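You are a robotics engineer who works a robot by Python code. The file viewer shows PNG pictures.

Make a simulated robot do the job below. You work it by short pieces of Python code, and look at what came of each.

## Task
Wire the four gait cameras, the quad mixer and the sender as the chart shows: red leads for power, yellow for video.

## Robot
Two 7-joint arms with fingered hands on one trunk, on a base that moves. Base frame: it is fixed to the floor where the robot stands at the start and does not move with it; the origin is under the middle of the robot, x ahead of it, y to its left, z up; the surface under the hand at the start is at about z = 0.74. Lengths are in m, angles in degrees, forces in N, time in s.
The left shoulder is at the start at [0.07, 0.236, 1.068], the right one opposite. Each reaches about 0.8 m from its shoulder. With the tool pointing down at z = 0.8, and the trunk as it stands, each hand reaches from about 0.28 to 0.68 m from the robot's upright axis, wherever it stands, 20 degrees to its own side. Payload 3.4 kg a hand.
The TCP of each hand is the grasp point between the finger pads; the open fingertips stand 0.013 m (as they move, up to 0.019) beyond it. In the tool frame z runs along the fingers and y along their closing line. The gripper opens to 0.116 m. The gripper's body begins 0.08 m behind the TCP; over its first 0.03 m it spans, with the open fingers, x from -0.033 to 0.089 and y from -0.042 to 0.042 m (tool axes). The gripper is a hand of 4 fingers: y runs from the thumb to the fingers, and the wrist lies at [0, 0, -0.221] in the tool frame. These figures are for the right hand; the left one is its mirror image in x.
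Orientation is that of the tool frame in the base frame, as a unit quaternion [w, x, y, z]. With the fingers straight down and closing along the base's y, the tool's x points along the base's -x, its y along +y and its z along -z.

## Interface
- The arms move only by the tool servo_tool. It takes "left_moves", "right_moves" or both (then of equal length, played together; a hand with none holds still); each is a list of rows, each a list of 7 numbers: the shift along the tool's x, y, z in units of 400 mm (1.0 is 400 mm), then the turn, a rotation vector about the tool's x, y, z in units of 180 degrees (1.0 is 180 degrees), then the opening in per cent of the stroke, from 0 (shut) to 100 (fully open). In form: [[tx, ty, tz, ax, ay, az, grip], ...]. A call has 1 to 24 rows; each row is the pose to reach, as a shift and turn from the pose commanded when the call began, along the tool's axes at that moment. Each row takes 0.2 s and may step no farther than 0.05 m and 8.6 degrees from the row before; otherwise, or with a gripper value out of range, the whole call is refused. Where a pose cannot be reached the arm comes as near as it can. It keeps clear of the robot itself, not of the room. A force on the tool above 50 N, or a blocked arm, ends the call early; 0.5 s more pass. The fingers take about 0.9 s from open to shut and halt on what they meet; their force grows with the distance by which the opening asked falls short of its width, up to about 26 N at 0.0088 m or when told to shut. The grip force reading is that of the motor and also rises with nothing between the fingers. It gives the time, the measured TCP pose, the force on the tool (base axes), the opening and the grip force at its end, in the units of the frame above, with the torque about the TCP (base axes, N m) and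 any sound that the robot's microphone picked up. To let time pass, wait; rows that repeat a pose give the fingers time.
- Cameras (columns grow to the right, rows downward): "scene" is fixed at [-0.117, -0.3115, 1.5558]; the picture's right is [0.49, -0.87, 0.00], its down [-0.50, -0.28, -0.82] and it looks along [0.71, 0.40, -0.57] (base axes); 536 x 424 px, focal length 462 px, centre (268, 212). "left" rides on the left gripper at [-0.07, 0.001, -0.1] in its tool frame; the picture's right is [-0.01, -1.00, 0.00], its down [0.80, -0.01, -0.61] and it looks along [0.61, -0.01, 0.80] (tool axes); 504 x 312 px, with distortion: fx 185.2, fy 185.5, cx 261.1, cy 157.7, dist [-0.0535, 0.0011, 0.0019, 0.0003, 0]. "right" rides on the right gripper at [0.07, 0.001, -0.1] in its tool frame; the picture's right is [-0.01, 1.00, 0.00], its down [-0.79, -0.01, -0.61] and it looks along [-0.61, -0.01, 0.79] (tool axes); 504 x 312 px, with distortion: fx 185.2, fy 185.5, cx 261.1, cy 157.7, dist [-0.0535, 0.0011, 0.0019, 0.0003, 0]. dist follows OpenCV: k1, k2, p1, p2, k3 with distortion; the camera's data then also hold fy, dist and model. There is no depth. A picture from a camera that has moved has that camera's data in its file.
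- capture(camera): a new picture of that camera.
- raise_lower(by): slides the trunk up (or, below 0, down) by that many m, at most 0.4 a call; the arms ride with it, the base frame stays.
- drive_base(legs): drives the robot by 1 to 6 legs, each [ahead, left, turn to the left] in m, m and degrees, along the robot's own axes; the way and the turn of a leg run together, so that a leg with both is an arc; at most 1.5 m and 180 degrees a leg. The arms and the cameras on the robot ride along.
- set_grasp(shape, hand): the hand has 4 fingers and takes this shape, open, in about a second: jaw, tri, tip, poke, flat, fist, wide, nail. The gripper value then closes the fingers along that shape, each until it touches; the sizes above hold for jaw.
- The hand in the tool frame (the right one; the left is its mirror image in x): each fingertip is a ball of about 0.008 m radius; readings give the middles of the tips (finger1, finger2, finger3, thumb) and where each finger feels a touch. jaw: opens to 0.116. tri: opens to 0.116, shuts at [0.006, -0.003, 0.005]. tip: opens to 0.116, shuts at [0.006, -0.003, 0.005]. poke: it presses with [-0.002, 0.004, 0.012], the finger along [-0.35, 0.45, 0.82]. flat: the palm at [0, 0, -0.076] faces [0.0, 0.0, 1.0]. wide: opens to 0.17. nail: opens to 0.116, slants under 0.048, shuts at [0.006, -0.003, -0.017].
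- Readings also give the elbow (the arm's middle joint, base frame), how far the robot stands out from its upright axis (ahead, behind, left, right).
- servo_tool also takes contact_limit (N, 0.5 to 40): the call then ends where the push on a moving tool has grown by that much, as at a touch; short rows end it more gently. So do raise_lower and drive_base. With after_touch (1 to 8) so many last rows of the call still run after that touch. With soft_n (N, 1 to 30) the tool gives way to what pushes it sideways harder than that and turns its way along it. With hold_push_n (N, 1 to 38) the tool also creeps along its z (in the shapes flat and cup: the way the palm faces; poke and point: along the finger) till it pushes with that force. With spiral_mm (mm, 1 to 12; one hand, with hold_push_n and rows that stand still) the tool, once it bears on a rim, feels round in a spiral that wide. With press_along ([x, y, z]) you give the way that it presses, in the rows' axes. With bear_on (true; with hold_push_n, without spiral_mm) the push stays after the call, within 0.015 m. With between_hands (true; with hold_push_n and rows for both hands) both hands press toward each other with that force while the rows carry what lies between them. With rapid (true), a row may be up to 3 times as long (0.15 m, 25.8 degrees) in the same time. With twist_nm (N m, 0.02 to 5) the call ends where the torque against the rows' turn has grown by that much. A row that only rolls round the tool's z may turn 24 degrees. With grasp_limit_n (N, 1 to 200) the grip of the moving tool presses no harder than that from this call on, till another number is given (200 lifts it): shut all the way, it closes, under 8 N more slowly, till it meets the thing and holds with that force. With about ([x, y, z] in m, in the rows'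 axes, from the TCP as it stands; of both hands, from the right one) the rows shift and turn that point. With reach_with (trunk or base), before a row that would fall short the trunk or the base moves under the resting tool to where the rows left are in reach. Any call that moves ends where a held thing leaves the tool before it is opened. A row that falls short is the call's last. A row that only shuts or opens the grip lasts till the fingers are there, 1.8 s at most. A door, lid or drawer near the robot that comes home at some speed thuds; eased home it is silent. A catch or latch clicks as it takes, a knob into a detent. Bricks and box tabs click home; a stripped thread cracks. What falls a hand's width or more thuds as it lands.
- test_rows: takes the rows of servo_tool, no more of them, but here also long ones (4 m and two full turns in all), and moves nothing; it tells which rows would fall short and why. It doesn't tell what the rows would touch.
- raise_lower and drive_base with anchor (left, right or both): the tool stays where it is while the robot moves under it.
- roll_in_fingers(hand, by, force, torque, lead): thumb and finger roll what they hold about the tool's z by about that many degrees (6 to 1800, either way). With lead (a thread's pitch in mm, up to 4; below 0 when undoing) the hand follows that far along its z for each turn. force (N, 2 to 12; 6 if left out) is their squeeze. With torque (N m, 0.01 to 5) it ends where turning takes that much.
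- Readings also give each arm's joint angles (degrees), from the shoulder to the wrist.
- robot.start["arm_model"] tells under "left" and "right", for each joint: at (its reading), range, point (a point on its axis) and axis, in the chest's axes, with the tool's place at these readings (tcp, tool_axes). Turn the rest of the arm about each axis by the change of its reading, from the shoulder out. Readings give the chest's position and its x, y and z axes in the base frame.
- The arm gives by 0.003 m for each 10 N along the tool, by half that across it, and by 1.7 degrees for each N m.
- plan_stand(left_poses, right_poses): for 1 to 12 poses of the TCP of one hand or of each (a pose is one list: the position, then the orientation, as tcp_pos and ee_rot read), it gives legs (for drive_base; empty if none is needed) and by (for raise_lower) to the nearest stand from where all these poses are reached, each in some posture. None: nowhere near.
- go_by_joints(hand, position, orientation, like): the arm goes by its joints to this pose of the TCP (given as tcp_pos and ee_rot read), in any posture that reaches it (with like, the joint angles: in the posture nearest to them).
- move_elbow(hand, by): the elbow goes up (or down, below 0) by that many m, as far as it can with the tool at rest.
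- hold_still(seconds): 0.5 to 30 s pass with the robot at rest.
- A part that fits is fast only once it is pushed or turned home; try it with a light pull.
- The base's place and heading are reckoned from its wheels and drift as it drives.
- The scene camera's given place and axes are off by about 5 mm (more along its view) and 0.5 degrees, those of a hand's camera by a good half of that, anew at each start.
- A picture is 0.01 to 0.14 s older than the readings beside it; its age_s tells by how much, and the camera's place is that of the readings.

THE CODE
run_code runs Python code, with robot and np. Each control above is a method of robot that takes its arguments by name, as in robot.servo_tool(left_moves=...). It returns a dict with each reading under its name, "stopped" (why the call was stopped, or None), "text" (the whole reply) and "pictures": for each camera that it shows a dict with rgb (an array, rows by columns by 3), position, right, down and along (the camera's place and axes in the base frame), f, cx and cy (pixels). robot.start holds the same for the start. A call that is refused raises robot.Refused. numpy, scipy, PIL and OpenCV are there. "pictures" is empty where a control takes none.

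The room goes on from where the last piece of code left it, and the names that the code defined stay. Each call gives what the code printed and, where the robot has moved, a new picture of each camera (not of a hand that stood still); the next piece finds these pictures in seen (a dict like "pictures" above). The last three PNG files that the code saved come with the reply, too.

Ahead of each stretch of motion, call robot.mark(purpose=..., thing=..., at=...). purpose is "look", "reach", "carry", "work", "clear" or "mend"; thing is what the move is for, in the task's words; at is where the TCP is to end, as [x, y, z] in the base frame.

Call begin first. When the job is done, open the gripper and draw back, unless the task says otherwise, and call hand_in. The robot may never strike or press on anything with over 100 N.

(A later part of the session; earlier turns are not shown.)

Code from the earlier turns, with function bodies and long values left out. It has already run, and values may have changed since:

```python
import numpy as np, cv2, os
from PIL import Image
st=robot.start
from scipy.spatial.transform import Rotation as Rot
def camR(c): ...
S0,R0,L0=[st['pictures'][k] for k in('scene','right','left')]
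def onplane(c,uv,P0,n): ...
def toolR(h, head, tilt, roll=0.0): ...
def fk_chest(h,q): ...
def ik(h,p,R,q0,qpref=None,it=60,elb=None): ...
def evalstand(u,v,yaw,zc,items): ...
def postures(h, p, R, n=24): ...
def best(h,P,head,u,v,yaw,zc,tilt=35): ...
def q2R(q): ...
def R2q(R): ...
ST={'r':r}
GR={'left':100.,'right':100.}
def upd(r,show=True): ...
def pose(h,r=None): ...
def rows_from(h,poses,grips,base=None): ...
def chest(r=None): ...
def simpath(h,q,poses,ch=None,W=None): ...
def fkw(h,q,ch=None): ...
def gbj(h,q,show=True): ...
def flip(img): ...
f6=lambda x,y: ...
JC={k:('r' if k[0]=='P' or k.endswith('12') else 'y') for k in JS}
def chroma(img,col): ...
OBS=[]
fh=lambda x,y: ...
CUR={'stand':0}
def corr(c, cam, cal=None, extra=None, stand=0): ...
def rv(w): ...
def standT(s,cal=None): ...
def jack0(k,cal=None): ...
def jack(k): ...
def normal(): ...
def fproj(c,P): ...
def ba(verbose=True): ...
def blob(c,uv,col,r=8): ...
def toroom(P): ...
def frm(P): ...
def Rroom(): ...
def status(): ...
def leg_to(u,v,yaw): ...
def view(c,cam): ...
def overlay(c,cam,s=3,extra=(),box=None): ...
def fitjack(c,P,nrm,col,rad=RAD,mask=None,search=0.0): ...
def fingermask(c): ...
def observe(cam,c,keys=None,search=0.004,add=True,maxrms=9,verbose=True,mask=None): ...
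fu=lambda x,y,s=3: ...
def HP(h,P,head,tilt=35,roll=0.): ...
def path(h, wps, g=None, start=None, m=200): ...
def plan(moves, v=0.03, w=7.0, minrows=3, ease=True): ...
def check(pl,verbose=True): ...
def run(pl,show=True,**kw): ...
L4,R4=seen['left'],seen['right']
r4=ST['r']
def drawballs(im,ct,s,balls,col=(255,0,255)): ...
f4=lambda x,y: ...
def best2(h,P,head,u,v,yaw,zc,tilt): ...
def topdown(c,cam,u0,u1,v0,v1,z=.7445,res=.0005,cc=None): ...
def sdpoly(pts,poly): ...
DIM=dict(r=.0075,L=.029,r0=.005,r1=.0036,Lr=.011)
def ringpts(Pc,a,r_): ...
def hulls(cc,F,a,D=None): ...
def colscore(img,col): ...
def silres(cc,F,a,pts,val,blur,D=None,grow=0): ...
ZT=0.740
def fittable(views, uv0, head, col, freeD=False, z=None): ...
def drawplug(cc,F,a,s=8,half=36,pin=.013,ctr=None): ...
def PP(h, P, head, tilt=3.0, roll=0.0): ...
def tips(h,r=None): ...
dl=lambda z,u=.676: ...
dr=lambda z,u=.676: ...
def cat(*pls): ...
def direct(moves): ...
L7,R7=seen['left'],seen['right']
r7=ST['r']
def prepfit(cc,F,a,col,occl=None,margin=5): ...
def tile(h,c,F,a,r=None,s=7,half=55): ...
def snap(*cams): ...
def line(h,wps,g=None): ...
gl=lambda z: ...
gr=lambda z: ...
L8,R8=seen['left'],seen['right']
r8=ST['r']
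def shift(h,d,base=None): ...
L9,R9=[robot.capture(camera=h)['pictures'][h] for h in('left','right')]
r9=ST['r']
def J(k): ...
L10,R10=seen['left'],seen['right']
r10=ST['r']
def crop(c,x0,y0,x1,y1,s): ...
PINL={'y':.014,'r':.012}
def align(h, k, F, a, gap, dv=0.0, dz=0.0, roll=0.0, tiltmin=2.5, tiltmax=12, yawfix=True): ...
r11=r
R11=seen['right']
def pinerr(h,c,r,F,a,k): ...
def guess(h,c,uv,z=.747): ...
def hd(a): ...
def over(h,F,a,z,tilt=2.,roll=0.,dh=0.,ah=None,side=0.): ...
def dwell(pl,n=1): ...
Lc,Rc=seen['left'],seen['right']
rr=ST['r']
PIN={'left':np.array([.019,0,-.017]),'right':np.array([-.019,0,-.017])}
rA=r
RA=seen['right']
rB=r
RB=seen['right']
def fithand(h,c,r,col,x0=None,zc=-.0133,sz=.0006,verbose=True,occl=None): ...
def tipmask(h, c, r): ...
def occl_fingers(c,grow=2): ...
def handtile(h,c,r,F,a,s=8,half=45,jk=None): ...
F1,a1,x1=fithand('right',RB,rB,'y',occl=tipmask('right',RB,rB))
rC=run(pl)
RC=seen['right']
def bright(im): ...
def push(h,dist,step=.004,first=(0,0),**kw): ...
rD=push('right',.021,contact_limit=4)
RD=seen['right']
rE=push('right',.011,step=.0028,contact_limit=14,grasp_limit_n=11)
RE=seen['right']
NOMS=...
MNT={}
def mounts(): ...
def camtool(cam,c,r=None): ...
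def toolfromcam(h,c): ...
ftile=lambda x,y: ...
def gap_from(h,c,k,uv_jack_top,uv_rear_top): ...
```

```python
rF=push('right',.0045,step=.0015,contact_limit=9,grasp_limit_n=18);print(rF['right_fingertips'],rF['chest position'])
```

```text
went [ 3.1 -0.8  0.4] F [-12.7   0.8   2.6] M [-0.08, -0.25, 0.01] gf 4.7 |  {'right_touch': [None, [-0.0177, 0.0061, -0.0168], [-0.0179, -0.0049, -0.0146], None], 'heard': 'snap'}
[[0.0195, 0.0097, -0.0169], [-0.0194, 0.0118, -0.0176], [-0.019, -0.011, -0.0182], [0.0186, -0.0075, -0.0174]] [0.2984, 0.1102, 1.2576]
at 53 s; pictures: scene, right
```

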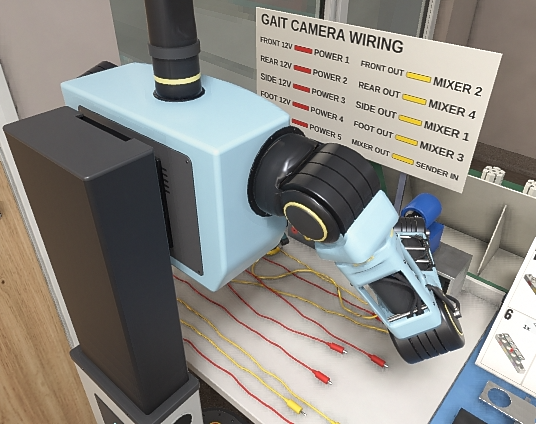

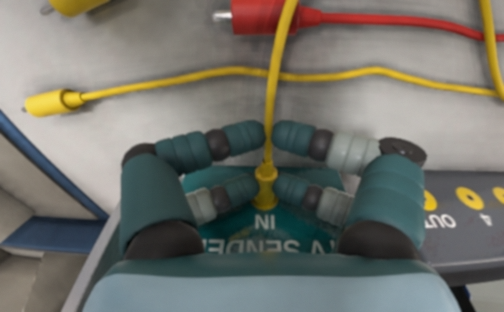

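```python
RF=seen['right']
Image.fromarray(np.hstack([bright(crop(RE,218,147,308,237,8)),bright(crop(RF,218,147,308,237,8))])).save('t.png')
for c in(RD,RE,RF):
    pr=c['rgb'][160:235,262:267].astype(float).mean(1);print(np.round(pr[:,0]).astype(int))
```

```text
[100 100 101 103 106 109 112 115 116 116 115 115 116 114 114 112 111 110 109 111 115 121 128 129 124 115 109 108 107 106 105 105 105 105 106 106 107 106 105
 103 102 100  99  98  97  95  90  82  74  72  76  82  88  95  99  97  82  59  41  36  39  49  62  70  73  75  80  86  94 101 108 112 114 106  91]
[101 103 105 107 109 113 115 117 116 116 115 115 114 113 113 114 114 115 119 127 136 139 133 121 110 105 102 102 101 100 100  99  98  97  96  94  93  92  90
  89  88  86  84  84  84  82  80  79  82  86  88  89  83  67  46  33  30  34  48  61  67  71  75  80  85  90  95 101 102  99  93  81  63  48  39]
[ 86  88  95 106 114 116 116 116 113 112 112 113 114 115 114 115 120 130 139 139 127 109  97  94  91  91  90  91  91  92  92  91  89  87  86  85  84  83  84
  83  83  83  83  84  85  89  94  97  93  79  60  40  31  32  39  51  59  64  69  78  86  95 103 109 113 112 107  96  78  58  43  34  29  28  27]
at 53 s; pictures: t.png
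```

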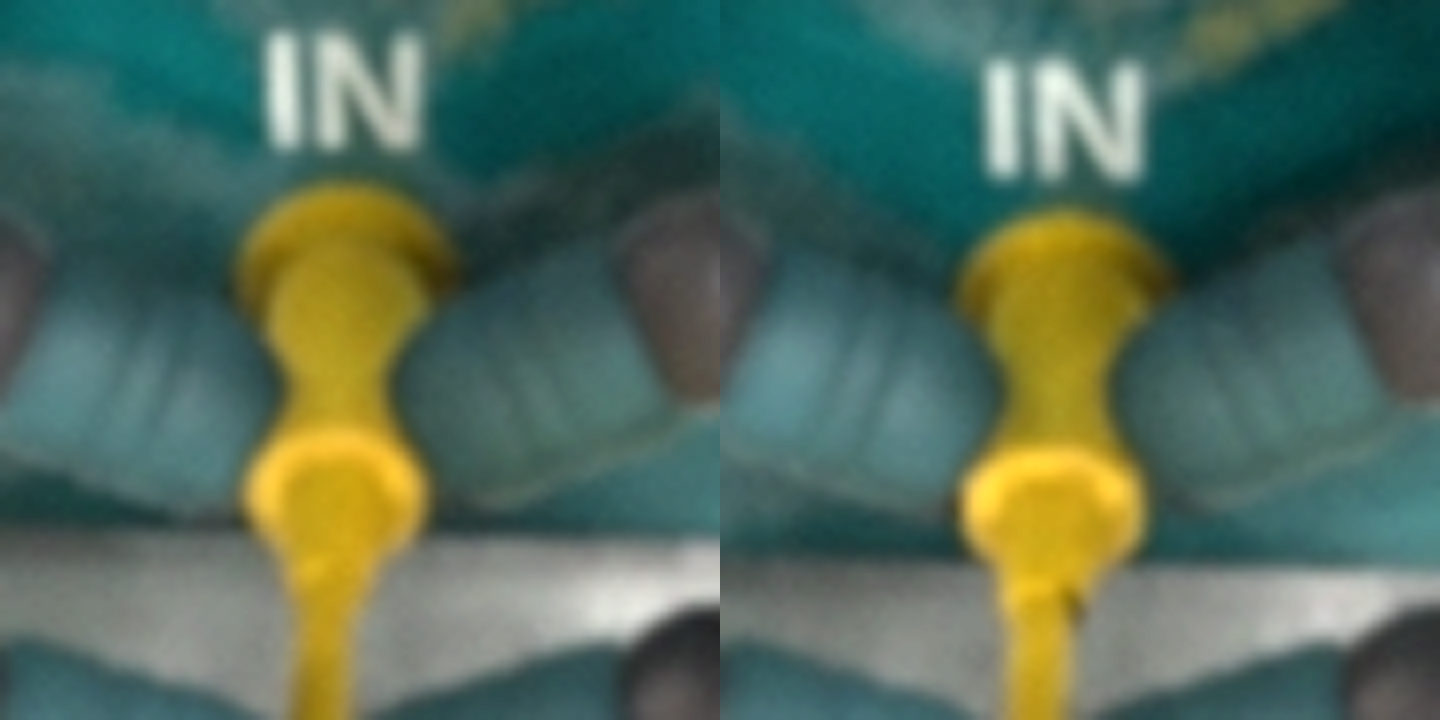

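```python
robot.mark(purpose="work",thing="light pull on the plug in SENDER IN",at=[float(x) for x in shift('right',(-.006,0,0))[0]])
ps=[shift('right',(-d,0,0)) for d in(.003,.0055,.0062,.0062)];p0=pose('right')[0]
r=run(direct({'right':line('right',ps)}),grasp_limit_n=6);rG=r
RG=robot.capture(camera='right')['pictures']['right']
for c in(RF,RG):
    pr=c['rgb'][160:235,262:267].astype(float).mean(1);print(np.round(pr[:,0]).astype(int))
```

```text
t 54.0 stopped: None | base [0.3016, 0.111, -10.4] chest [0.302, 0.1091, 1.2582] {'right_touch': [None, [-0.0182, 0.0062, -0.0157], [-0.0181, -0.0056, -0.0155], None], "right joints allow a turn about the tool's z of": [190.0, -130.0]}
  left uvz [0.6622 0.3027 0.779 ] q [ 16  28 -46 100  30 -88 -64] elb [0.428 0.51  1.02 ] F [-0.6  0.7  0.9] open 0.0268 gf 0.0
  right uvz [ 0.7322 -0.0404  0.7571] q [ 18  30 -41  88  30 -76 -58] elb [ 0.439 -0.192  1.032] F [-0.2  1.2  1.7] open 0.0026 gf 4.7
  miss right [5.9 1.5 1.6] mm [ 0.   0.  -0.1]
[ 86  88  95 106 114 116 116 116 113 112 112 113 114 115 114 115 120 130 139 139 127 109  97  94  91  91  90  91  91  92  92  91  89  87  86  85  84  83  84
  83  83  83  83  84  85  89  94  97  93  79  60  40  31  32  39  51  59  64  69  78  86  95 103 109 113 112 107  96  78  58  43  34  29  28  27]
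[ 90  91  93  98 103 107 110 111 111 111 111 112 114 116 117 117 118 126 139 149 150 137 119 105  99  96  93  91  88  88  88  89  89  88  88  87  87  87  87
  88  88  88  89  89  89  90  93  96  96  87  68  45  32  30  35  46  57  65  70  77  84  92 100 105 110 111 109 100  86  66  46  33  28  25  23]
at 54 s; pictures: scene
```

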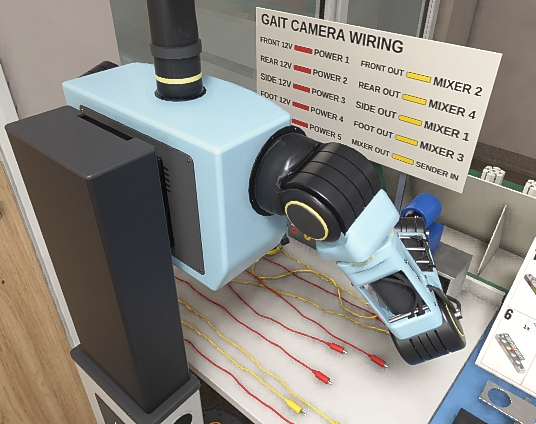

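```python
p0=pose('right')[0]
r=run(direct({'right':line('right',[shift('right',(-d,0,0)) for d in(.0015,.0022)])}),show=False)
Fp=np.array(r['right_contact_force'])@Rroom();print('pull',Fp,(pose('right')[0]-p0)@Rroom(),r.get('heard'))
if Fp[0]>1.5 and not r.get('heard'):
    robot.mark(purpose="clear",thing="plug in SENDER IN",at=[float(x) for x in shift('right',(-.05,-.03,.05))[0]])
    ps=[shift('right',d) for d in[(.002,0,0),(.002,0,0),(0,0,.008),(-.005,0,.022),(-.015,-.005,.036),(-.03,-.015,.045),(-.04,-.022,.048)]]
    r=run(direct({'right':(ps,[19,19,20,22,25,28,30])}))
```

```text
pull [3.6214 0.765  2.    ] [-0.0007 -0.0004 -0.0008] None
t 56.4 stopped: None | base [0.3015, 0.111, -10.4] chest [0.3009, 0.11, 1.2583] {"right joints allow a turn about the tool's z of": [190.0, -130.0]}
  left uvz [0.662  0.3023 0.7792] q [ 16  28 -46 100  30 -88 -64] elb [0.428 0.51  1.02 ] F [ 0.3 -0.   0.7] open 0.0268 gf 0.0
  right uvz [ 0.6908 -0.0626  0.804 ] q [ 11  41 -36 106  34 -82 -54] elb [ 0.409 -0.239  1.049] F [-0.2  0.1  0.4] open 0.0331 gf 0.1
  miss right [-0.6  0.2 -0.3] mm [ 0.1 -0.1  0. ]
at 56 s; pictures: scene, right
```

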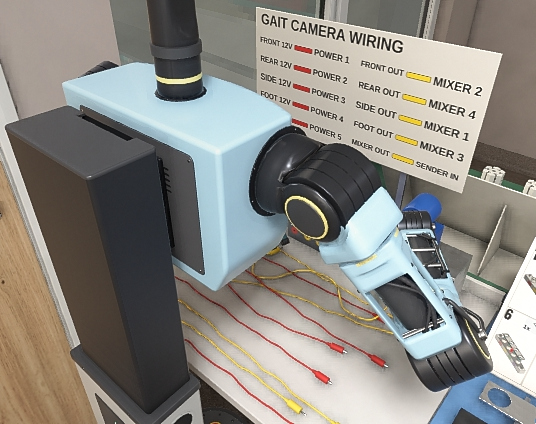

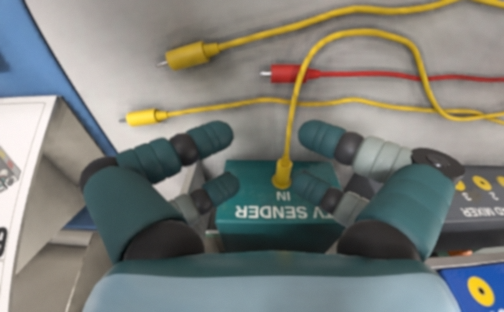

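```python
Rc=seen['right'];Lc=robot.capture(camera='left')['pictures']['left']
Image.fromarray(np.vstack([topdown(Lc,'left',.48,.78,-.02,.62,res=.0005),topdown(Rc,'right',.48,.78,-.27,.37,res=.0005)])).save('t.png')
FL,aL=fittable([('left',Lc)],(.685,.2945),-19,'y')
o,C=chest()
for dz in(0,-.06,-.1):
    ps=[PP('left',(.68,.29,.75),-18,1),PP('left',(.69,.2,.79),-5,3),PP('left',(.72,.1,.78),0,5),PP('left',(.752,.085,.776),0,6)]
    pl=plan({'left':line('left',ps)});Q=simpath('left',ST['r']['left_joint angles'],pl['left'][0],(o+[0,0,dz],C));print(dz,np.round(Q[-1][0]),Q[-1][1],toroom(Q[-1][2]))
```

```text
plug mid (0.6858, 0.2987) head -15.8 grow 0.15 rms 0.186 []
0 [ 37. -19. -51.  39.  14. -73. -42.] 2.8448380033611875e-10 [0.5063 0.2905 1.0696]
-0.06 [ 37. -14. -52.  57.  16. -87. -40.] 1.4955910489039313e-12 [0.5093 0.3117 1.0016]
-0.1 [ 39. -12. -52.  64.  18. -94. -38.] 3.076885834914658e-13 [0.516  0.3184 0.9647]
at 56 s; pictures: t.png
```

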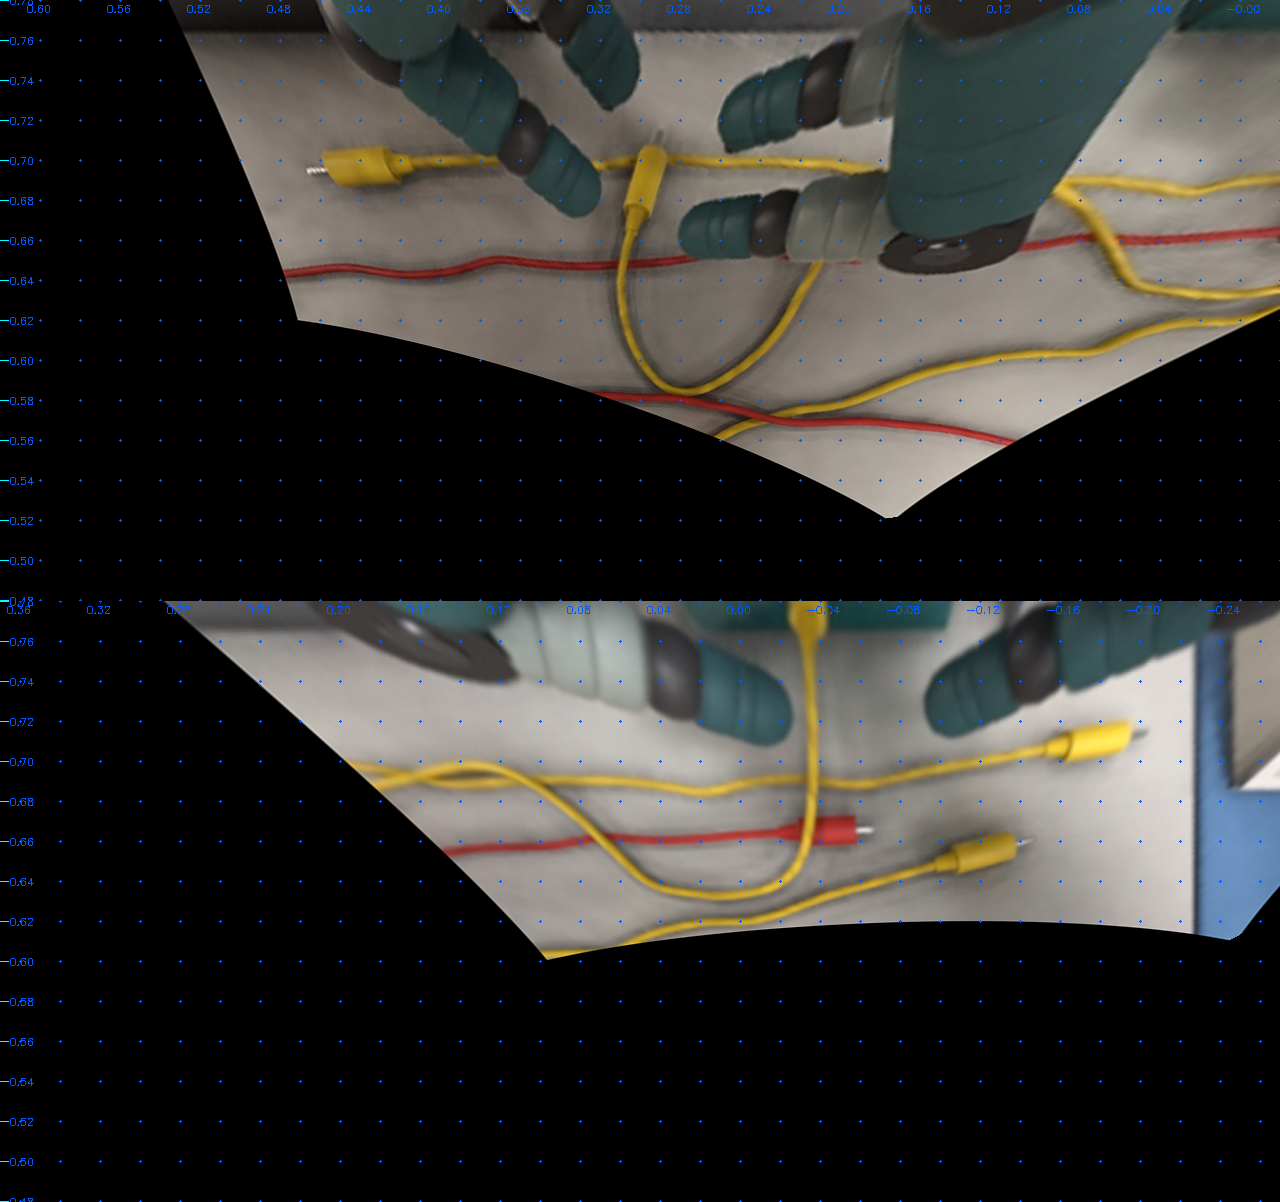

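```python
robot.mark(purpose="mend",thing="yellow lead: reach for the dropped left plug",at=[float(x) for x in over('left',FL,aL,.753,0)[0]])
upd(robot.raise_lower(by=-0.09,anchor='both'),False)
wl=[over('left',FL,aL,.785,1),over('left',FL,aL,.768,.5),over('left',FL,aL,.755,.5)]
wr=[PP('right',(.685,-.085,.82),-22,5),PP('right',(.668,-.105,.815),-52,3),PP('right',(.654,-.118,.80),-79,1)]
pl=plan({'left':(wl,[21,20,20]),'right':(wr,[26,22,19])})
if check(pl):r=run(pl)
```

```text
sim left 13 rows end q [ 18  28 -43 106  33 -98 -60] margins [ 84  51 104  32 129  12 112] err 0.0000 elbow v 0.51..0.52 zmin 0.94
  sim right 13 rows end q [   2   31  -13  117   31 -109   14] margins [ 68  54 117  25 123   6 124] err 0.0000 elbow v -0.25..-0.21 zmin 0.93
t 61.8 stopped: None | base [0.3015, 0.111, -10.4] chest [0.3007, 0.1101, 1.1687] {"left joints allow a turn about the tool's z of": [130.0, -170.0], "right joints allow a turn about the tool's z of": [170.0, -210.0]}
  left uvz [0.6613 0.3052 0.7366] q [ 18  29 -43 106  33 -98 -60] elb [0.435 0.514 0.938] F [ 0.  -0.1 -0.2] open 0.0242 gf 0.1
  right uvz [ 0.6507 -0.0989  0.782 ] q [   3   36  -16  118   36 -106   18] elb [ 0.383 -0.228  0.942] F [ 0.1  0.1 -0.6] open 0.0224 gf 0.1
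  miss left [-0.2 -0.4 -1.2] mm [ 0.   0.  -0.2]
  miss right [ 0.3  0.8 -0.7] mm [-0.3  0.1 -0.1]
at 62 s; pictures: scene, right, left
```

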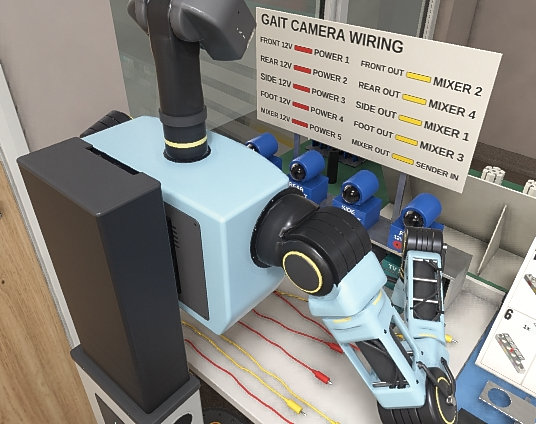

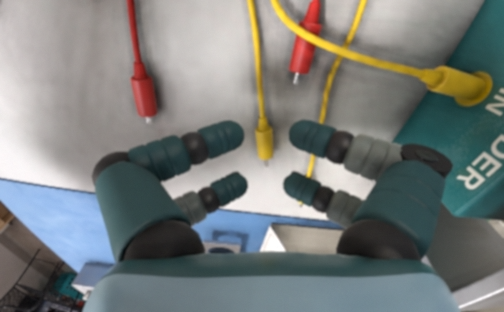

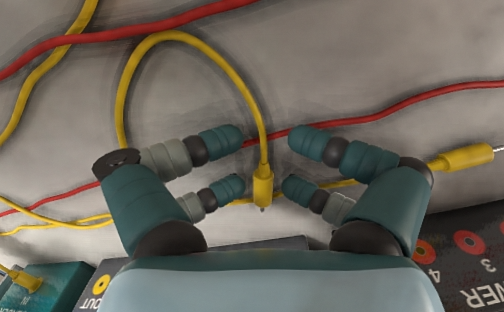

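```python
Lc,Rc=seen['left'],seen['right'];rr=ST['r']
def ontable_in_hand(h,c,r,col):
    p,R=pose(h,r);zc=((frm([0,0,ZT+DIM['r']])[2]-(p+R@np.array([PIN[h][0],0,0]))[2])/R[2,2])
    return fithand(h,c,r,col,zc=zc,sz=.0005,occl=tipmask(h,c,r),x0=[.021,0,zc,0,0,0])
F2,a2,x2=ontable_in_hand('left',Lc,rr,'y')
Image.fromarray(np.hstack([handtile('left',Lc,rr,F2,a2),crop(Lc,173,60,353,240,4)])).save('t.png')
```

```text
in hand left ahead 22.8 y -0.5 z -10.2 yaw 0.5 pitch(down) 3.4 grow 0.21 rms 0.205 touch []
at 62 s; pictures: t.png
```

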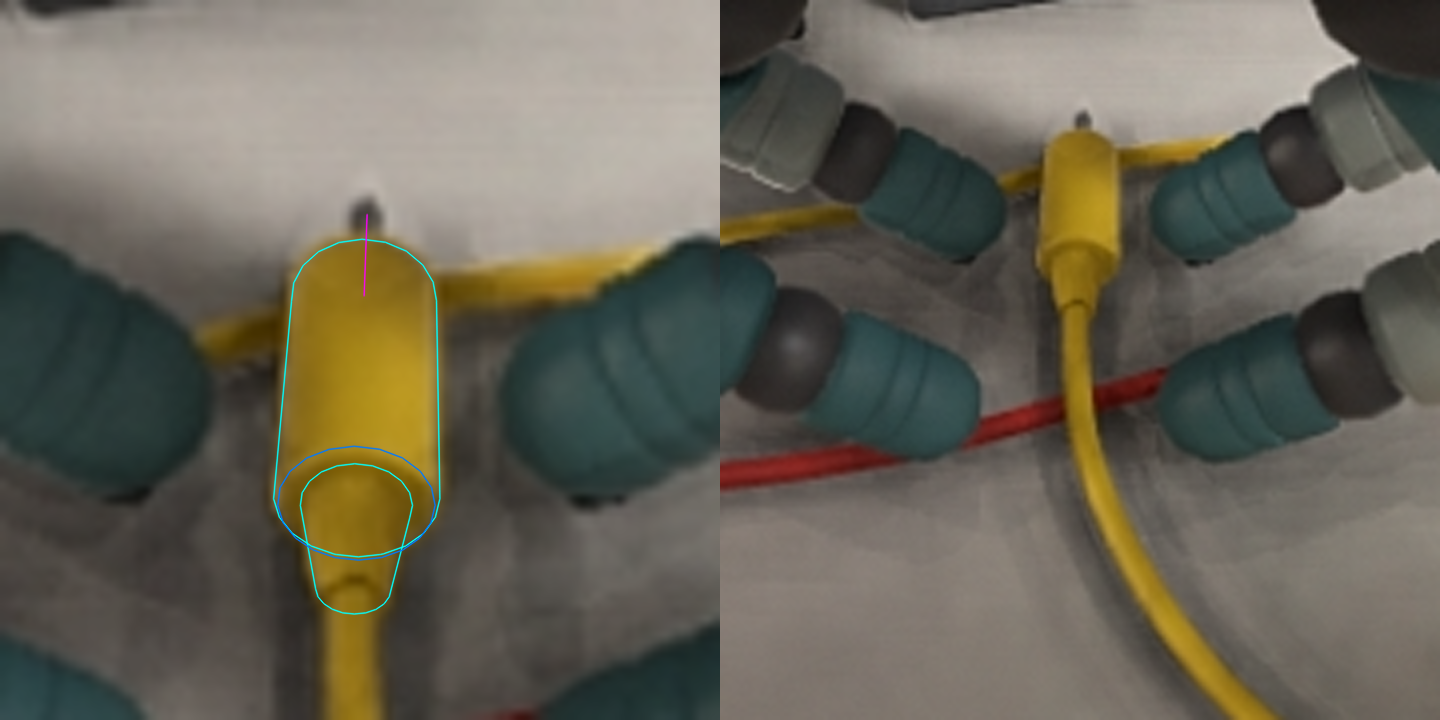

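```python
def grab(hs,n0=3):
    a={h+'_moves':[[0,0,0,0,0,0,GR[h]]]*n0+[[0,0,0,0,0,0,0]] for h in hs}
    r=upd(robot.servo_tool(**a,hold_push_n=3,grasp_limit_n=5),False)
    for h in hs:
        GR[h]=0.;print(h,'tips z',tips(h)[:,2],'y',np.array(r[h+'_fingertips'])[:,1],'F',r[h+'_contact_force'],'gf',r[h+'_grasp_force'],'open',r[h+'_opening'],r.get(h+'_touch'),r['stopped'],r['time'])
    return r
r=grab(['left'])
```

```text
left tips z [0.7519 0.753  0.7532 0.753 ] y [ 0.0066  0.0116 -0.0121 -0.0056] F [0.1, 1.9, 3.0] gf 5.1 open 0.0007 [None, [0.019, 0.0054, -0.0148], [0.0191, -0.0059, -0.0153], None] None 64.1
at 64 s; pictures: scene, left
```

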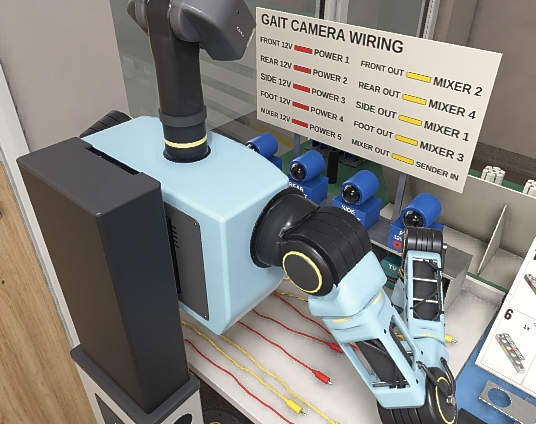

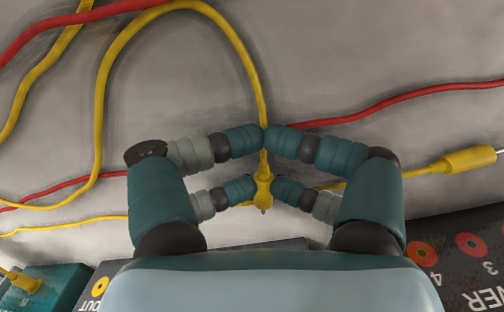

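```python
def prepose(h,k,gap=.024,tilt=5,roll=0.,dz=0.,ah=.021):
    Jk=J(k);return PP(h,(Jk[0]-gap-PINL[JC[k]]-ah,Jk[1],Jk[2]+.0045+dz),0,tilt,roll)
wl=[shift('left',(0,0,.012)),PP('left',(.682,.28,.80),-14,2),PP('left',(.69,.19,.825),-7,3),PP('left',(.698,.11,.805),-1,4),prepose('left','MO',tilt=4)]
pl=dwell(plan({'left':line('left',wl)},v=.028))
if check(pl):
    robot.mark(purpose="carry",thing="yellow lead: left plug to MIXER OUT",at=[float(x) for x in wl[-1][0]])
    r=run(pl)
```

```text
sim left 12 rows end q [ 33  -9 -55  73  19 -97 -34] margins [ 85  14  92  34 130   5 112] err 0.0000 elbow v 0.33..0.51 zmin 0.94
t 67.3 stopped: None | base [0.3015, 0.111, -10.4] chest [0.301, 0.1074, 1.1678] {"left joints allow a turn about the tool's z of": [160.0, -10.0]}
  left uvz [0.692  0.0845 0.7564] q [ 33  -9 -56  73  19 -97 -34] elb [0.499 0.334 0.954] F [ 0.2 -0.3 -0.6] open 0.0003 gf 5.0
  right uvz [ 0.6507 -0.0994  0.7819] q [   3   36  -16  118   36 -106   18] elb [ 0.383 -0.228  0.942] F [-0.4 -0.7  0.1] open 0.0224 gf 0.0
  miss left [ 0.1 -1.1 -1.1] mm [0.2 0.1 0.1]
at 67 s; pictures: scene, left
```

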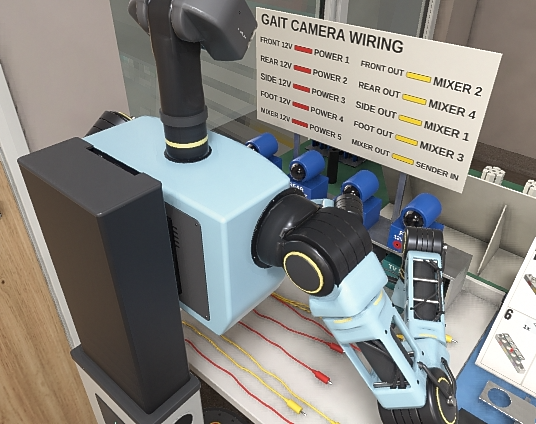

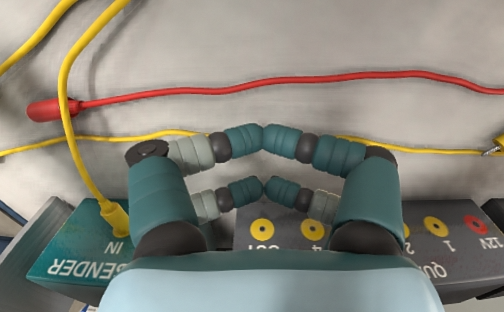

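```python
def avgpose(h,c,r):
    p1,R1=pose(h,r);p2,R2=toolfromcam(h,c);return (p1+p2)/2,R1@rv(Rot.from_matrix(R1.T@R2).as_rotvec()/2)
def camfrom(h,c,p,R):
    ct=camtool(h,c);d=dict(ct);d.update(position=p+R@ct['position'],right=R@ct['right'],down=R@ct['down'],along=R@ct['along']);return d
def plugmask(h,c,F,a,grow=2):
    ct=camtool(h,c);m=np.zeros(c['rgb'].shape[:2],np.uint8)
    for hl in hulls(ct,F,a):cv2.fillConvexPoly(m,np.round(hl).astype(np.int32),1)
    uv=np.round(fproj(ct,np.array([F,F+a*.0145]))).astype(int);cv2.line(m,tuple(int(x) for x in uv[0]),tuple(int(x) for x in uv[1]),1,5)
    return cv2.dilate(m,cv2.getStructuringElement(cv2.MORPH_ELLIPSE,(2*grow+1,2*grow+1)))>0
def zaxis(h,r):
    tp=np.array(r[h+'_fingertips'])[1:3];tc=(r.get(h+'_touch') or [None]*4)[1:3]
    if tc[0] is None or tc[1] is None:return None
    tc=np.array(tc);yt=np.abs(tp[:,1]).mean();yc=np.abs(tc[:,1]).mean();return tp[:,2].mean()+(tc[:,2].mean()-tp[:,2].mean())*yt/(yt-yc)
HS={'left':{},'right':{}}
RAD=.0105
def measure(h,k,c=None,r=None,refit=True,zc=-.0128,name='t.png'):
    r=r or ST['r'];c=c or robot.capture(camera=h)['pictures'][h];p,R=avgpose(h,c,r);cc=camfrom(h,c,p,R);S_=HS[h];tm=tipmask(h,c,r)
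    if refit:
        rm=np.zeros(tm.shape,np.uint8);cv2.fillConvexPoly(rm,np.round(fproj(cc,ringpts(jack(k),normal(),RAD+.002))).astype(np.int32),1)
        S_['F'],S_['a'],S_['x']=fithand(h,c,r,JC[k],zc=zc,occl=tm|(rm>0));print('  axis z from touch',zaxis(h,r))
    F,a=S_['F'],S_['a'];f=fitjack(cc,jack(k),normal(),JC[k],mask=tm|plugmask(h,c,F,a))
    Pj=onplane(cc,f['uv'],jack(k),normal());S_['jt']=(Pj-p)@R;S_['nt']=normal()@R;S_['k']=k
    T=p+R@(F+a*PINL[JC[k]]);d=(T-Pj)@Rroom();ar=(R@a)@Rroom();S_['d']=d
    print('  ring d',np.round(f['d']*1000,1),'amp %.0f rms %.1f rad %.4f n %d'%(f['amp'],f['rms'],f['rad'],f['n']),'| pin-jack mm',np.round(d*1000,1),'axis yaw %.1f up %.1f'%(np.degrees(np.arctan2(ar[1],ar[0])),np.degrees(np.arcsin(ar[2]))))
    s=8;half=45;ctr=np.array([263,200.]);ct=camtool(h,c);cb=dict(ct);cb['rgb']=np.clip(c['rgb']*(200/np.percentile(c['rgb'][155:245,218:308],99)),0,255).astype(np.uint8)
    im=flip(drawplug(cb,F,a,s,half,pin=PINL[JC[k]],ctr=ctr));T_=lambda uv:np.round(((uv-(ctr-half)+.5)*s-.5)*8).astype(np.int32)
    cv2.polylines(im,[T_(fproj(ct,ringpts(F-a*DIM['L'],a,DIM['r']-.0004)))],True,(0,120,255),1,cv2.LINE_AA,3)
    for rd in(RAD,.002):cv2.polylines(im,[T_(fproj(cc,ringpts(Pj,normal(),rd)))],True,(0,255,0),1,cv2.LINE_AA,3)
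    Image.fromarray(np.hstack([flip(im),crop(cb,218,155,308,245,8)])).save(name)
    NOMS[h].append((c,r));S_['c']=c
    return d
def alignrel(h,gap,roll=None,dz=0.,dv=0.,tiltmin=3.5,tiltmax=14):
    # target pose from the last measure(), relative to the present reading
    S_=HS[h];p,R=pose(h);F,a=S_['F'],S_['a'];Pj=p+R@S_['jt'];nr=R@S_['nt'];nr[2]=0;nr/=np.linalg.norm(nr);k=S_['k']
    tilt=np.clip(np.degrees(np.arcsin(a[2])),tiltmin,tiltmax);H=np.degrees(np.arctan2(nr[1],nr[0]))
    if roll is None:roll=S_.get('roll',0.)
    S_['roll']=roll;Rn=toolR(h,H,tilt,0);ar=Rn@a;Rn=rv(np.array([0,0,np.radians(H)-np.arctan2(ar[1],ar[0])]))@Rn;Rn=rv(nr*np.radians(roll))@Rn
    return Pj-nr*gap+np.cross([0,0,1.],nr)*dv+np.array([0,0,dz])-Rn@(F+a*PINL[JC[k]]),Rn
observe('left',seen['left'],maxrms=12);ba(False)
measure('left','MO',seen['left'])
```

```text
left M12 d [1.3 0. ] amp 101 rms 8.4 rad 0.0106 hole 119 OK
   left M1 d [ 0.9 -0.1] amp 105 rms 5.0 rad 0.0105 hole 92 OK
   left M3 d [8.6 2.8] amp 3252 rms 0.6 rad 0.0102 hole 3241 OK
   left M4 d [0.6 0.2] amp 108 rms 13.3 rad 0.0103 hole 90 
   left MO d [ 0.4 -0.1] amp 148 rms 5.6 rad 0.0106 hole 139 OK
   left SI d [-9.  -5.7] amp 104 rms 42.9 rad 0.0098 hole -2 
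  in hand left ahead 10.8 y -23.6 z -12.8 yaw -80.2 pitch(down) -16.4 grow -0.74 rms 0.366 touch []
  axis z from touch None
  ring d [-0.3  1.1] amp 148 rms 5.5 rad 0.0105 n 816 | pin-jack mm [-55.8  46.6   4.8] axis yaw 81.5 up 17.2
at 67 s; pictures: t.png
```

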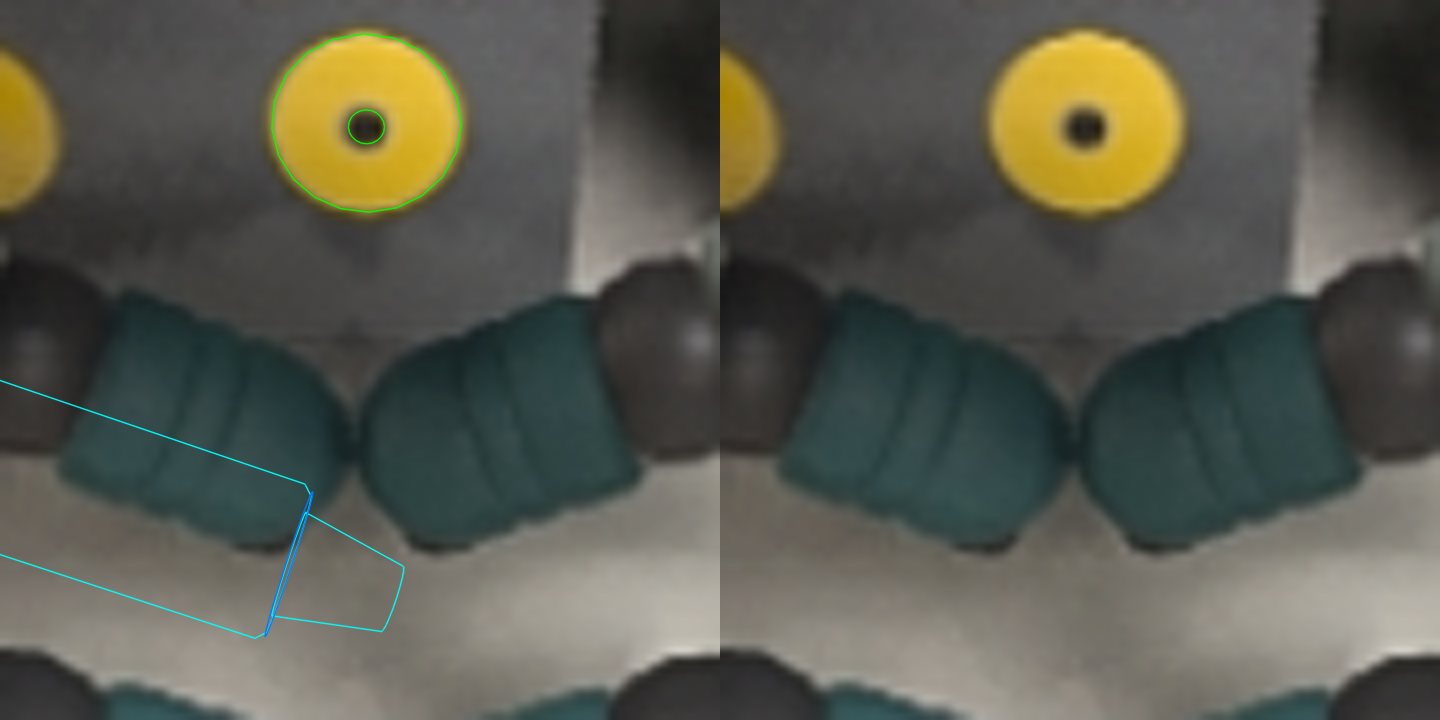

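```python
OBS[:]=[o_ for o_ in OBS if not(o_['k']=='M3' and o_['cam']=='left' and o_['c'] is seen['left'])];ba(False)
_ob=observe
def observe(cam,c,keys=None,search=0.004,add=True,maxrms=12,verbose=False,mask=None):
    out=_ob(cam,c,keys,search,False,maxrms,verbose,mask)
    out={k:f for k,f in out.items() if f['amp']<330 and np.abs(f['d']).max()<(search+.001) and f['hole']<1.6*f['amp']}
    if add:
        for k,f in out.items():OBS.append(dict(cam=cam,c=c,k=k,uv=f['uv'],sig=0.25,stand=CUR['stand']))
    return out
wl=[PP('left',(.69,.13,.80),-3,3),PP('left',(.68,.30,.79),-16,1)]
pl=dwell(plan({'left':(wl,[20,21])},v=.04))
if check(pl):
    robot.mark(purpose="mend",thing="yellow lead: back to the left plug, which slipped from the pinch",at=[float(x) for x in wl[-1][0]])
    r=run(pl)
```

```text
sim left 8 rows end q [  21   30  -43  111   37 -102  -58] margins [ 87  17  92  33 127   8 114] err 0.0000 elbow v 0.35..0.52 zmin 0.93
t 69.2 stopped: None | base [0.3015, 0.111, -10.4] chest [0.3008, 0.1096, 1.1691] {"left joints allow a turn about the tool's z of": [130.0, -170.0]}
  left uvz [0.6622 0.3069 0.771 ] q [  20   30  -42  111   36 -102  -58] elb [0.442 0.52  0.945] F [-1.3  0.5  0.2] open 0.0237 gf 0.0
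  right uvz [ 0.6507 -0.099   0.782 ] q [   3   36  -16  118   36 -106   18] elb [ 0.383 -0.228  0.942] F [ 1.  -0.4 -1. ] open 0.0224 gf 0.0
  miss left [ 0.2  1.7 -1.7] mm [-0.5 -0.2 -0.2]
at 69 s; pictures: scene, left
```

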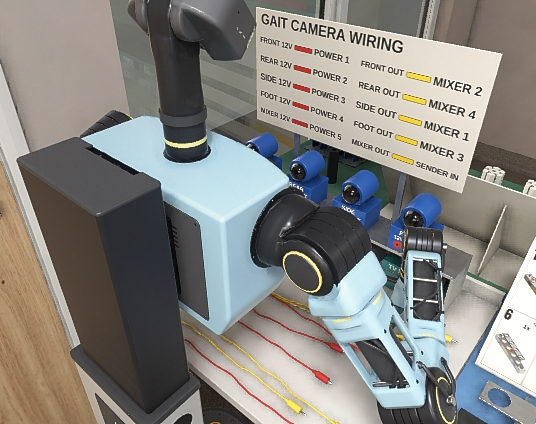

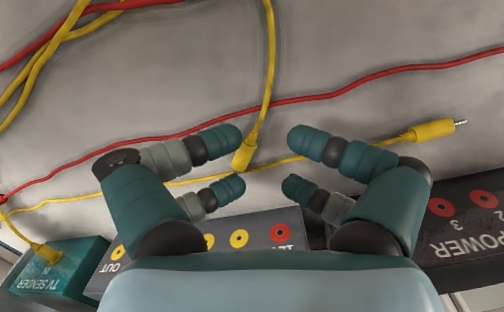

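```python
Lc=seen['left'];rr=ST['r'];observe('left',Lc);ba(False)
def bestview(h,c,r): return camfrom(h,c,*avgpose(h,c,r))
_view=view
def view(c,cam): return c if c.get('done') else _view(c,cam)
def cur(h,c=None,r=None):
    r=r or ST['r'];c=c or robot.capture(camera=h)['pictures'][h];d=camfrom(h,c,*pose(h,r));d['done']=True;d['tm']=tipmask(h,c,r);return d
def occl_fingers(c,grow=2): return c['tm'] if 'tm' in c else np.zeros(c['rgb'].shape[:2],bool)
Lv=cur('left',Lc)
FL,aL=fittable([('left',Lv)],guess('left',Lv,(243,157)),-38,'y')
def footprint(im,h,p,R,u1,v1,res,op=.022):
    for sx in(.019,-.019):
        for sy in(1,-1):
            A=toroom(p+R@np.array([sx,sy*(op/2+.008),-.017]));B=toroom(p+R@np.array([sx,sy*.062,-.046]));f=lambda P:(int(round((v1-P[1])/res)),int(round((u1-P[0])/res)))
            cv2.circle(im,f(A),int(.008/res),(255,0,255),1,cv2.LINE_AA);cv2.line(im,f(A),f(B),(255,0,255),1);cv2.circle(im,f(B),int(.012/res),(160,0,160),1,cv2.LINE_AA)
im=topdown(Lv,'left',.52,.78,.1,.48,res=.0004);footprint(im,'left',*over('left',FL,aL,.749,0),.78,.48,.0004)
Image.fromarray(np.hstack([im[:576],drawplug(Lv,FL,aL)])).save('t.png')
```

```text
plug mid (0.6809, 0.2843) head -38.2 grow 0.07 rms 0.164 []
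at 69 s; pictures: t.png
```

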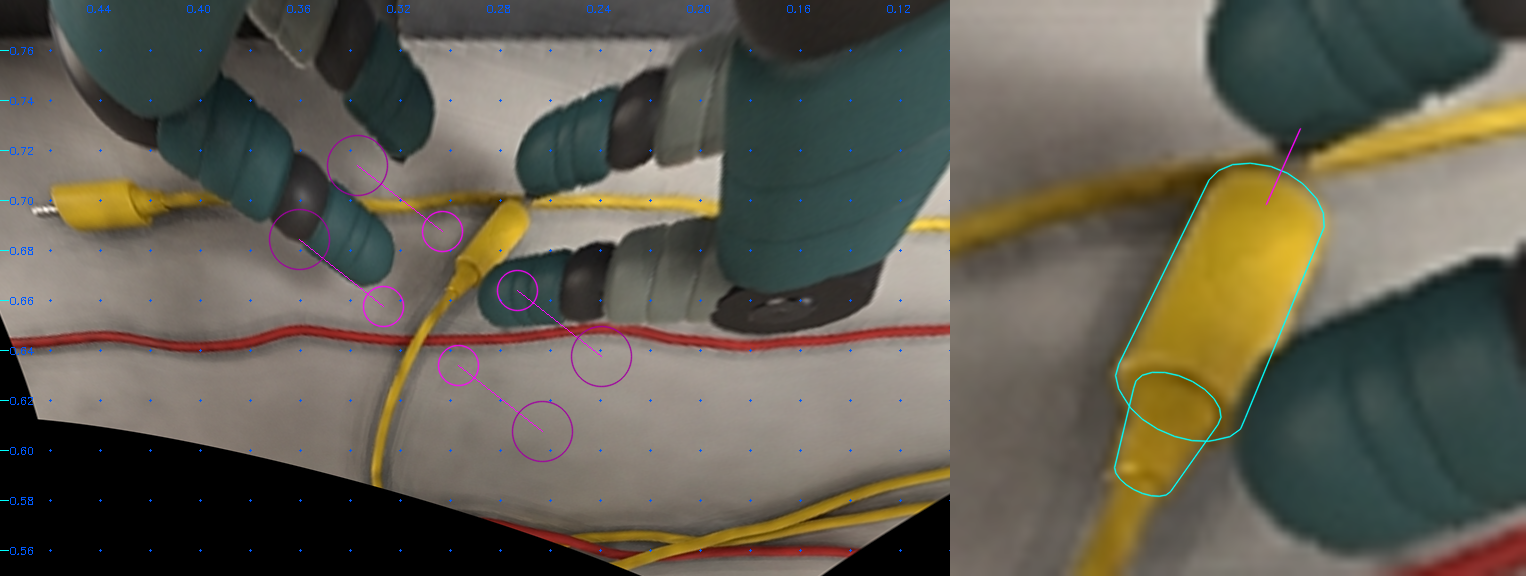

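```python
wl=[over('left',FL,aL,.772,.5),over('left',FL,aL,.7545,0)]
pl=plan({'left':(wl,[20,20])},v=.02);check(pl)
robot.mark(purpose="mend",thing="yellow lead: grip the left plug anew",at=[float(x) for x in over('left',FL,aL,.749,0)[0]])
run(pl,show=False)
r=upd(robot.servo_tool(left_moves=[[0,0,0,0,0,0,GR['left']]]*5,hold_push_n=5),False)
print(tips('left'),r['left_fingertips'],r['left_contact_force'],r.get('left_mean force'),r['left_moment'],r.get('left_touch'))
```

```text
sim left 6 rows end q [ 23  31 -49 105  38 -96 -79] margins [ 87  54  98  34 125  14  93] err 0.0000 elbow v 0.52..0.52 zmin 0.95
[[0.6313 0.2956 0.7498]
 [0.6622 0.2718 0.7497]
 [0.6869 0.3037 0.7501]
 [0.6565 0.3271 0.7492]] [[-0.0201, 0.0204, -0.0182], [0.0189, 0.0203, -0.0182], [0.019, -0.02, -0.0185], [-0.0194, -0.02, -0.0175]] [-0.9, 0.0, 4.9] [-0.18, -0.04, 0.48] [-0.03, 0.02, -0.02] [[-0.0175, 0.0183, -0.0082], [0.0199, 0.0183, -0.0086], [0.0204, -0.0181, -0.0089], [-0.0172, -0.0175, -0.0078]]
at 72 s; pictures: scene, left
```

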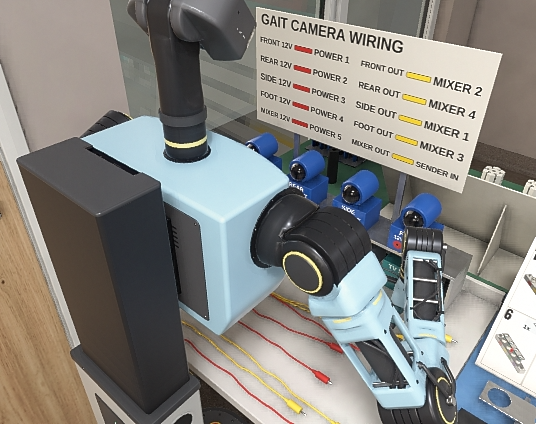

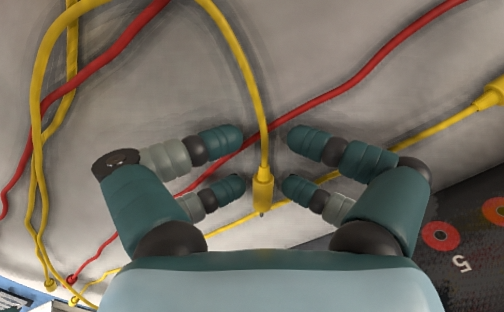

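```python
r=grab(['left'],n0=0);rA=r;LA=robot.capture(camera='left')['pictures']['left']
robot.mark(purpose="carry",thing="yellow lead: left plug to MIXER OUT",at=[float(x) for x in prepose('left','MO')[0]])
r=run(direct({'left':line('left',[shift('left',(0,-.001*i,z)) for i,z in enumerate((.006,.014,.021))])}));rB=r
print(r['left_fingertips'],zaxis('left',rA),zaxis('left',rB))
```

```text
left tips z [0.7486 0.7486 0.7481 0.7497] y [ 0.0103  0.0142 -0.0129 -0.0096] F [0.7, -0.7, 3.8] gf 0.1 open 0.0064 [None, [0.0188, 0.0094, -0.0134], [0.0188, -0.0077, -0.0127], [-0.0181, -0.0068, -0.0075]] None 73.2
t 74.7 stopped: None | base [0.3015, 0.111, -10.4] chest [0.3014, 0.1093, 1.1681] {'left_touch': [None, [0.0186, 0.0072, -0.0171], [0.0191, -0.007, -0.016], None], "left joints allow a turn about the tool's z of": [110.0, -190.0]}
  left uvz [0.6591 0.2983 0.7517] q [ 24  31 -49 108  38 -98 -77] elb [0.453 0.525 0.949] F [-0.3  1.1 -0.8] open 0.002 gf 4.7
  right uvz [ 0.6511 -0.0985  0.7823] q [   3   36  -17  118   36 -106   18] elb [ 0.382 -0.226  0.945] F [ 0.4 -0.2  0.3] open 0.0224 gf 0.1
  miss left [-0.9  0.5 -1.1] mm [0.1 0.1 0. ]
[[-0.0191, 0.0094, -0.0169], [0.0192, 0.0132, -0.0184], [0.0189, -0.0127, -0.0174], [-0.0193, -0.0066, -0.0166]] -0.006979500000000001 -0.014911538461538467
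at 75 s; pictures: scene, left
```

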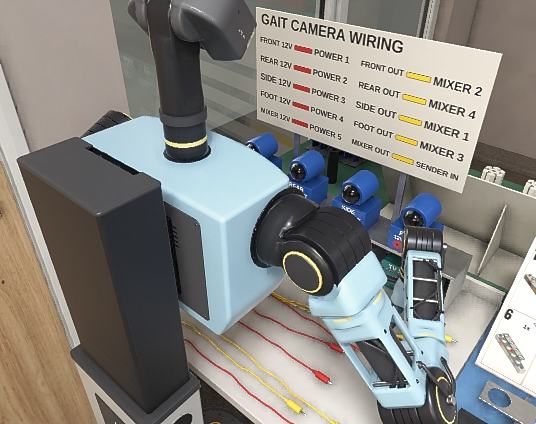

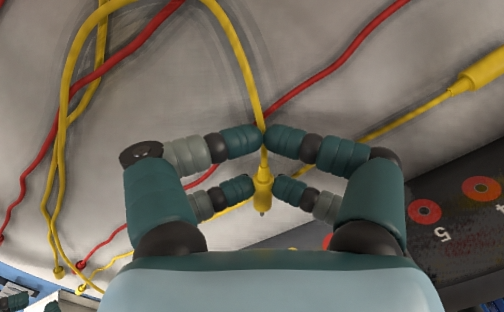

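```python
LB=seen['left']
Image.fromarray(np.hstack([crop(LA,213,100,313,240,7),crop(LB,213,100,313,240,7)])).save('t.png')
```

```text
at 75 s; pictures: t.png
```

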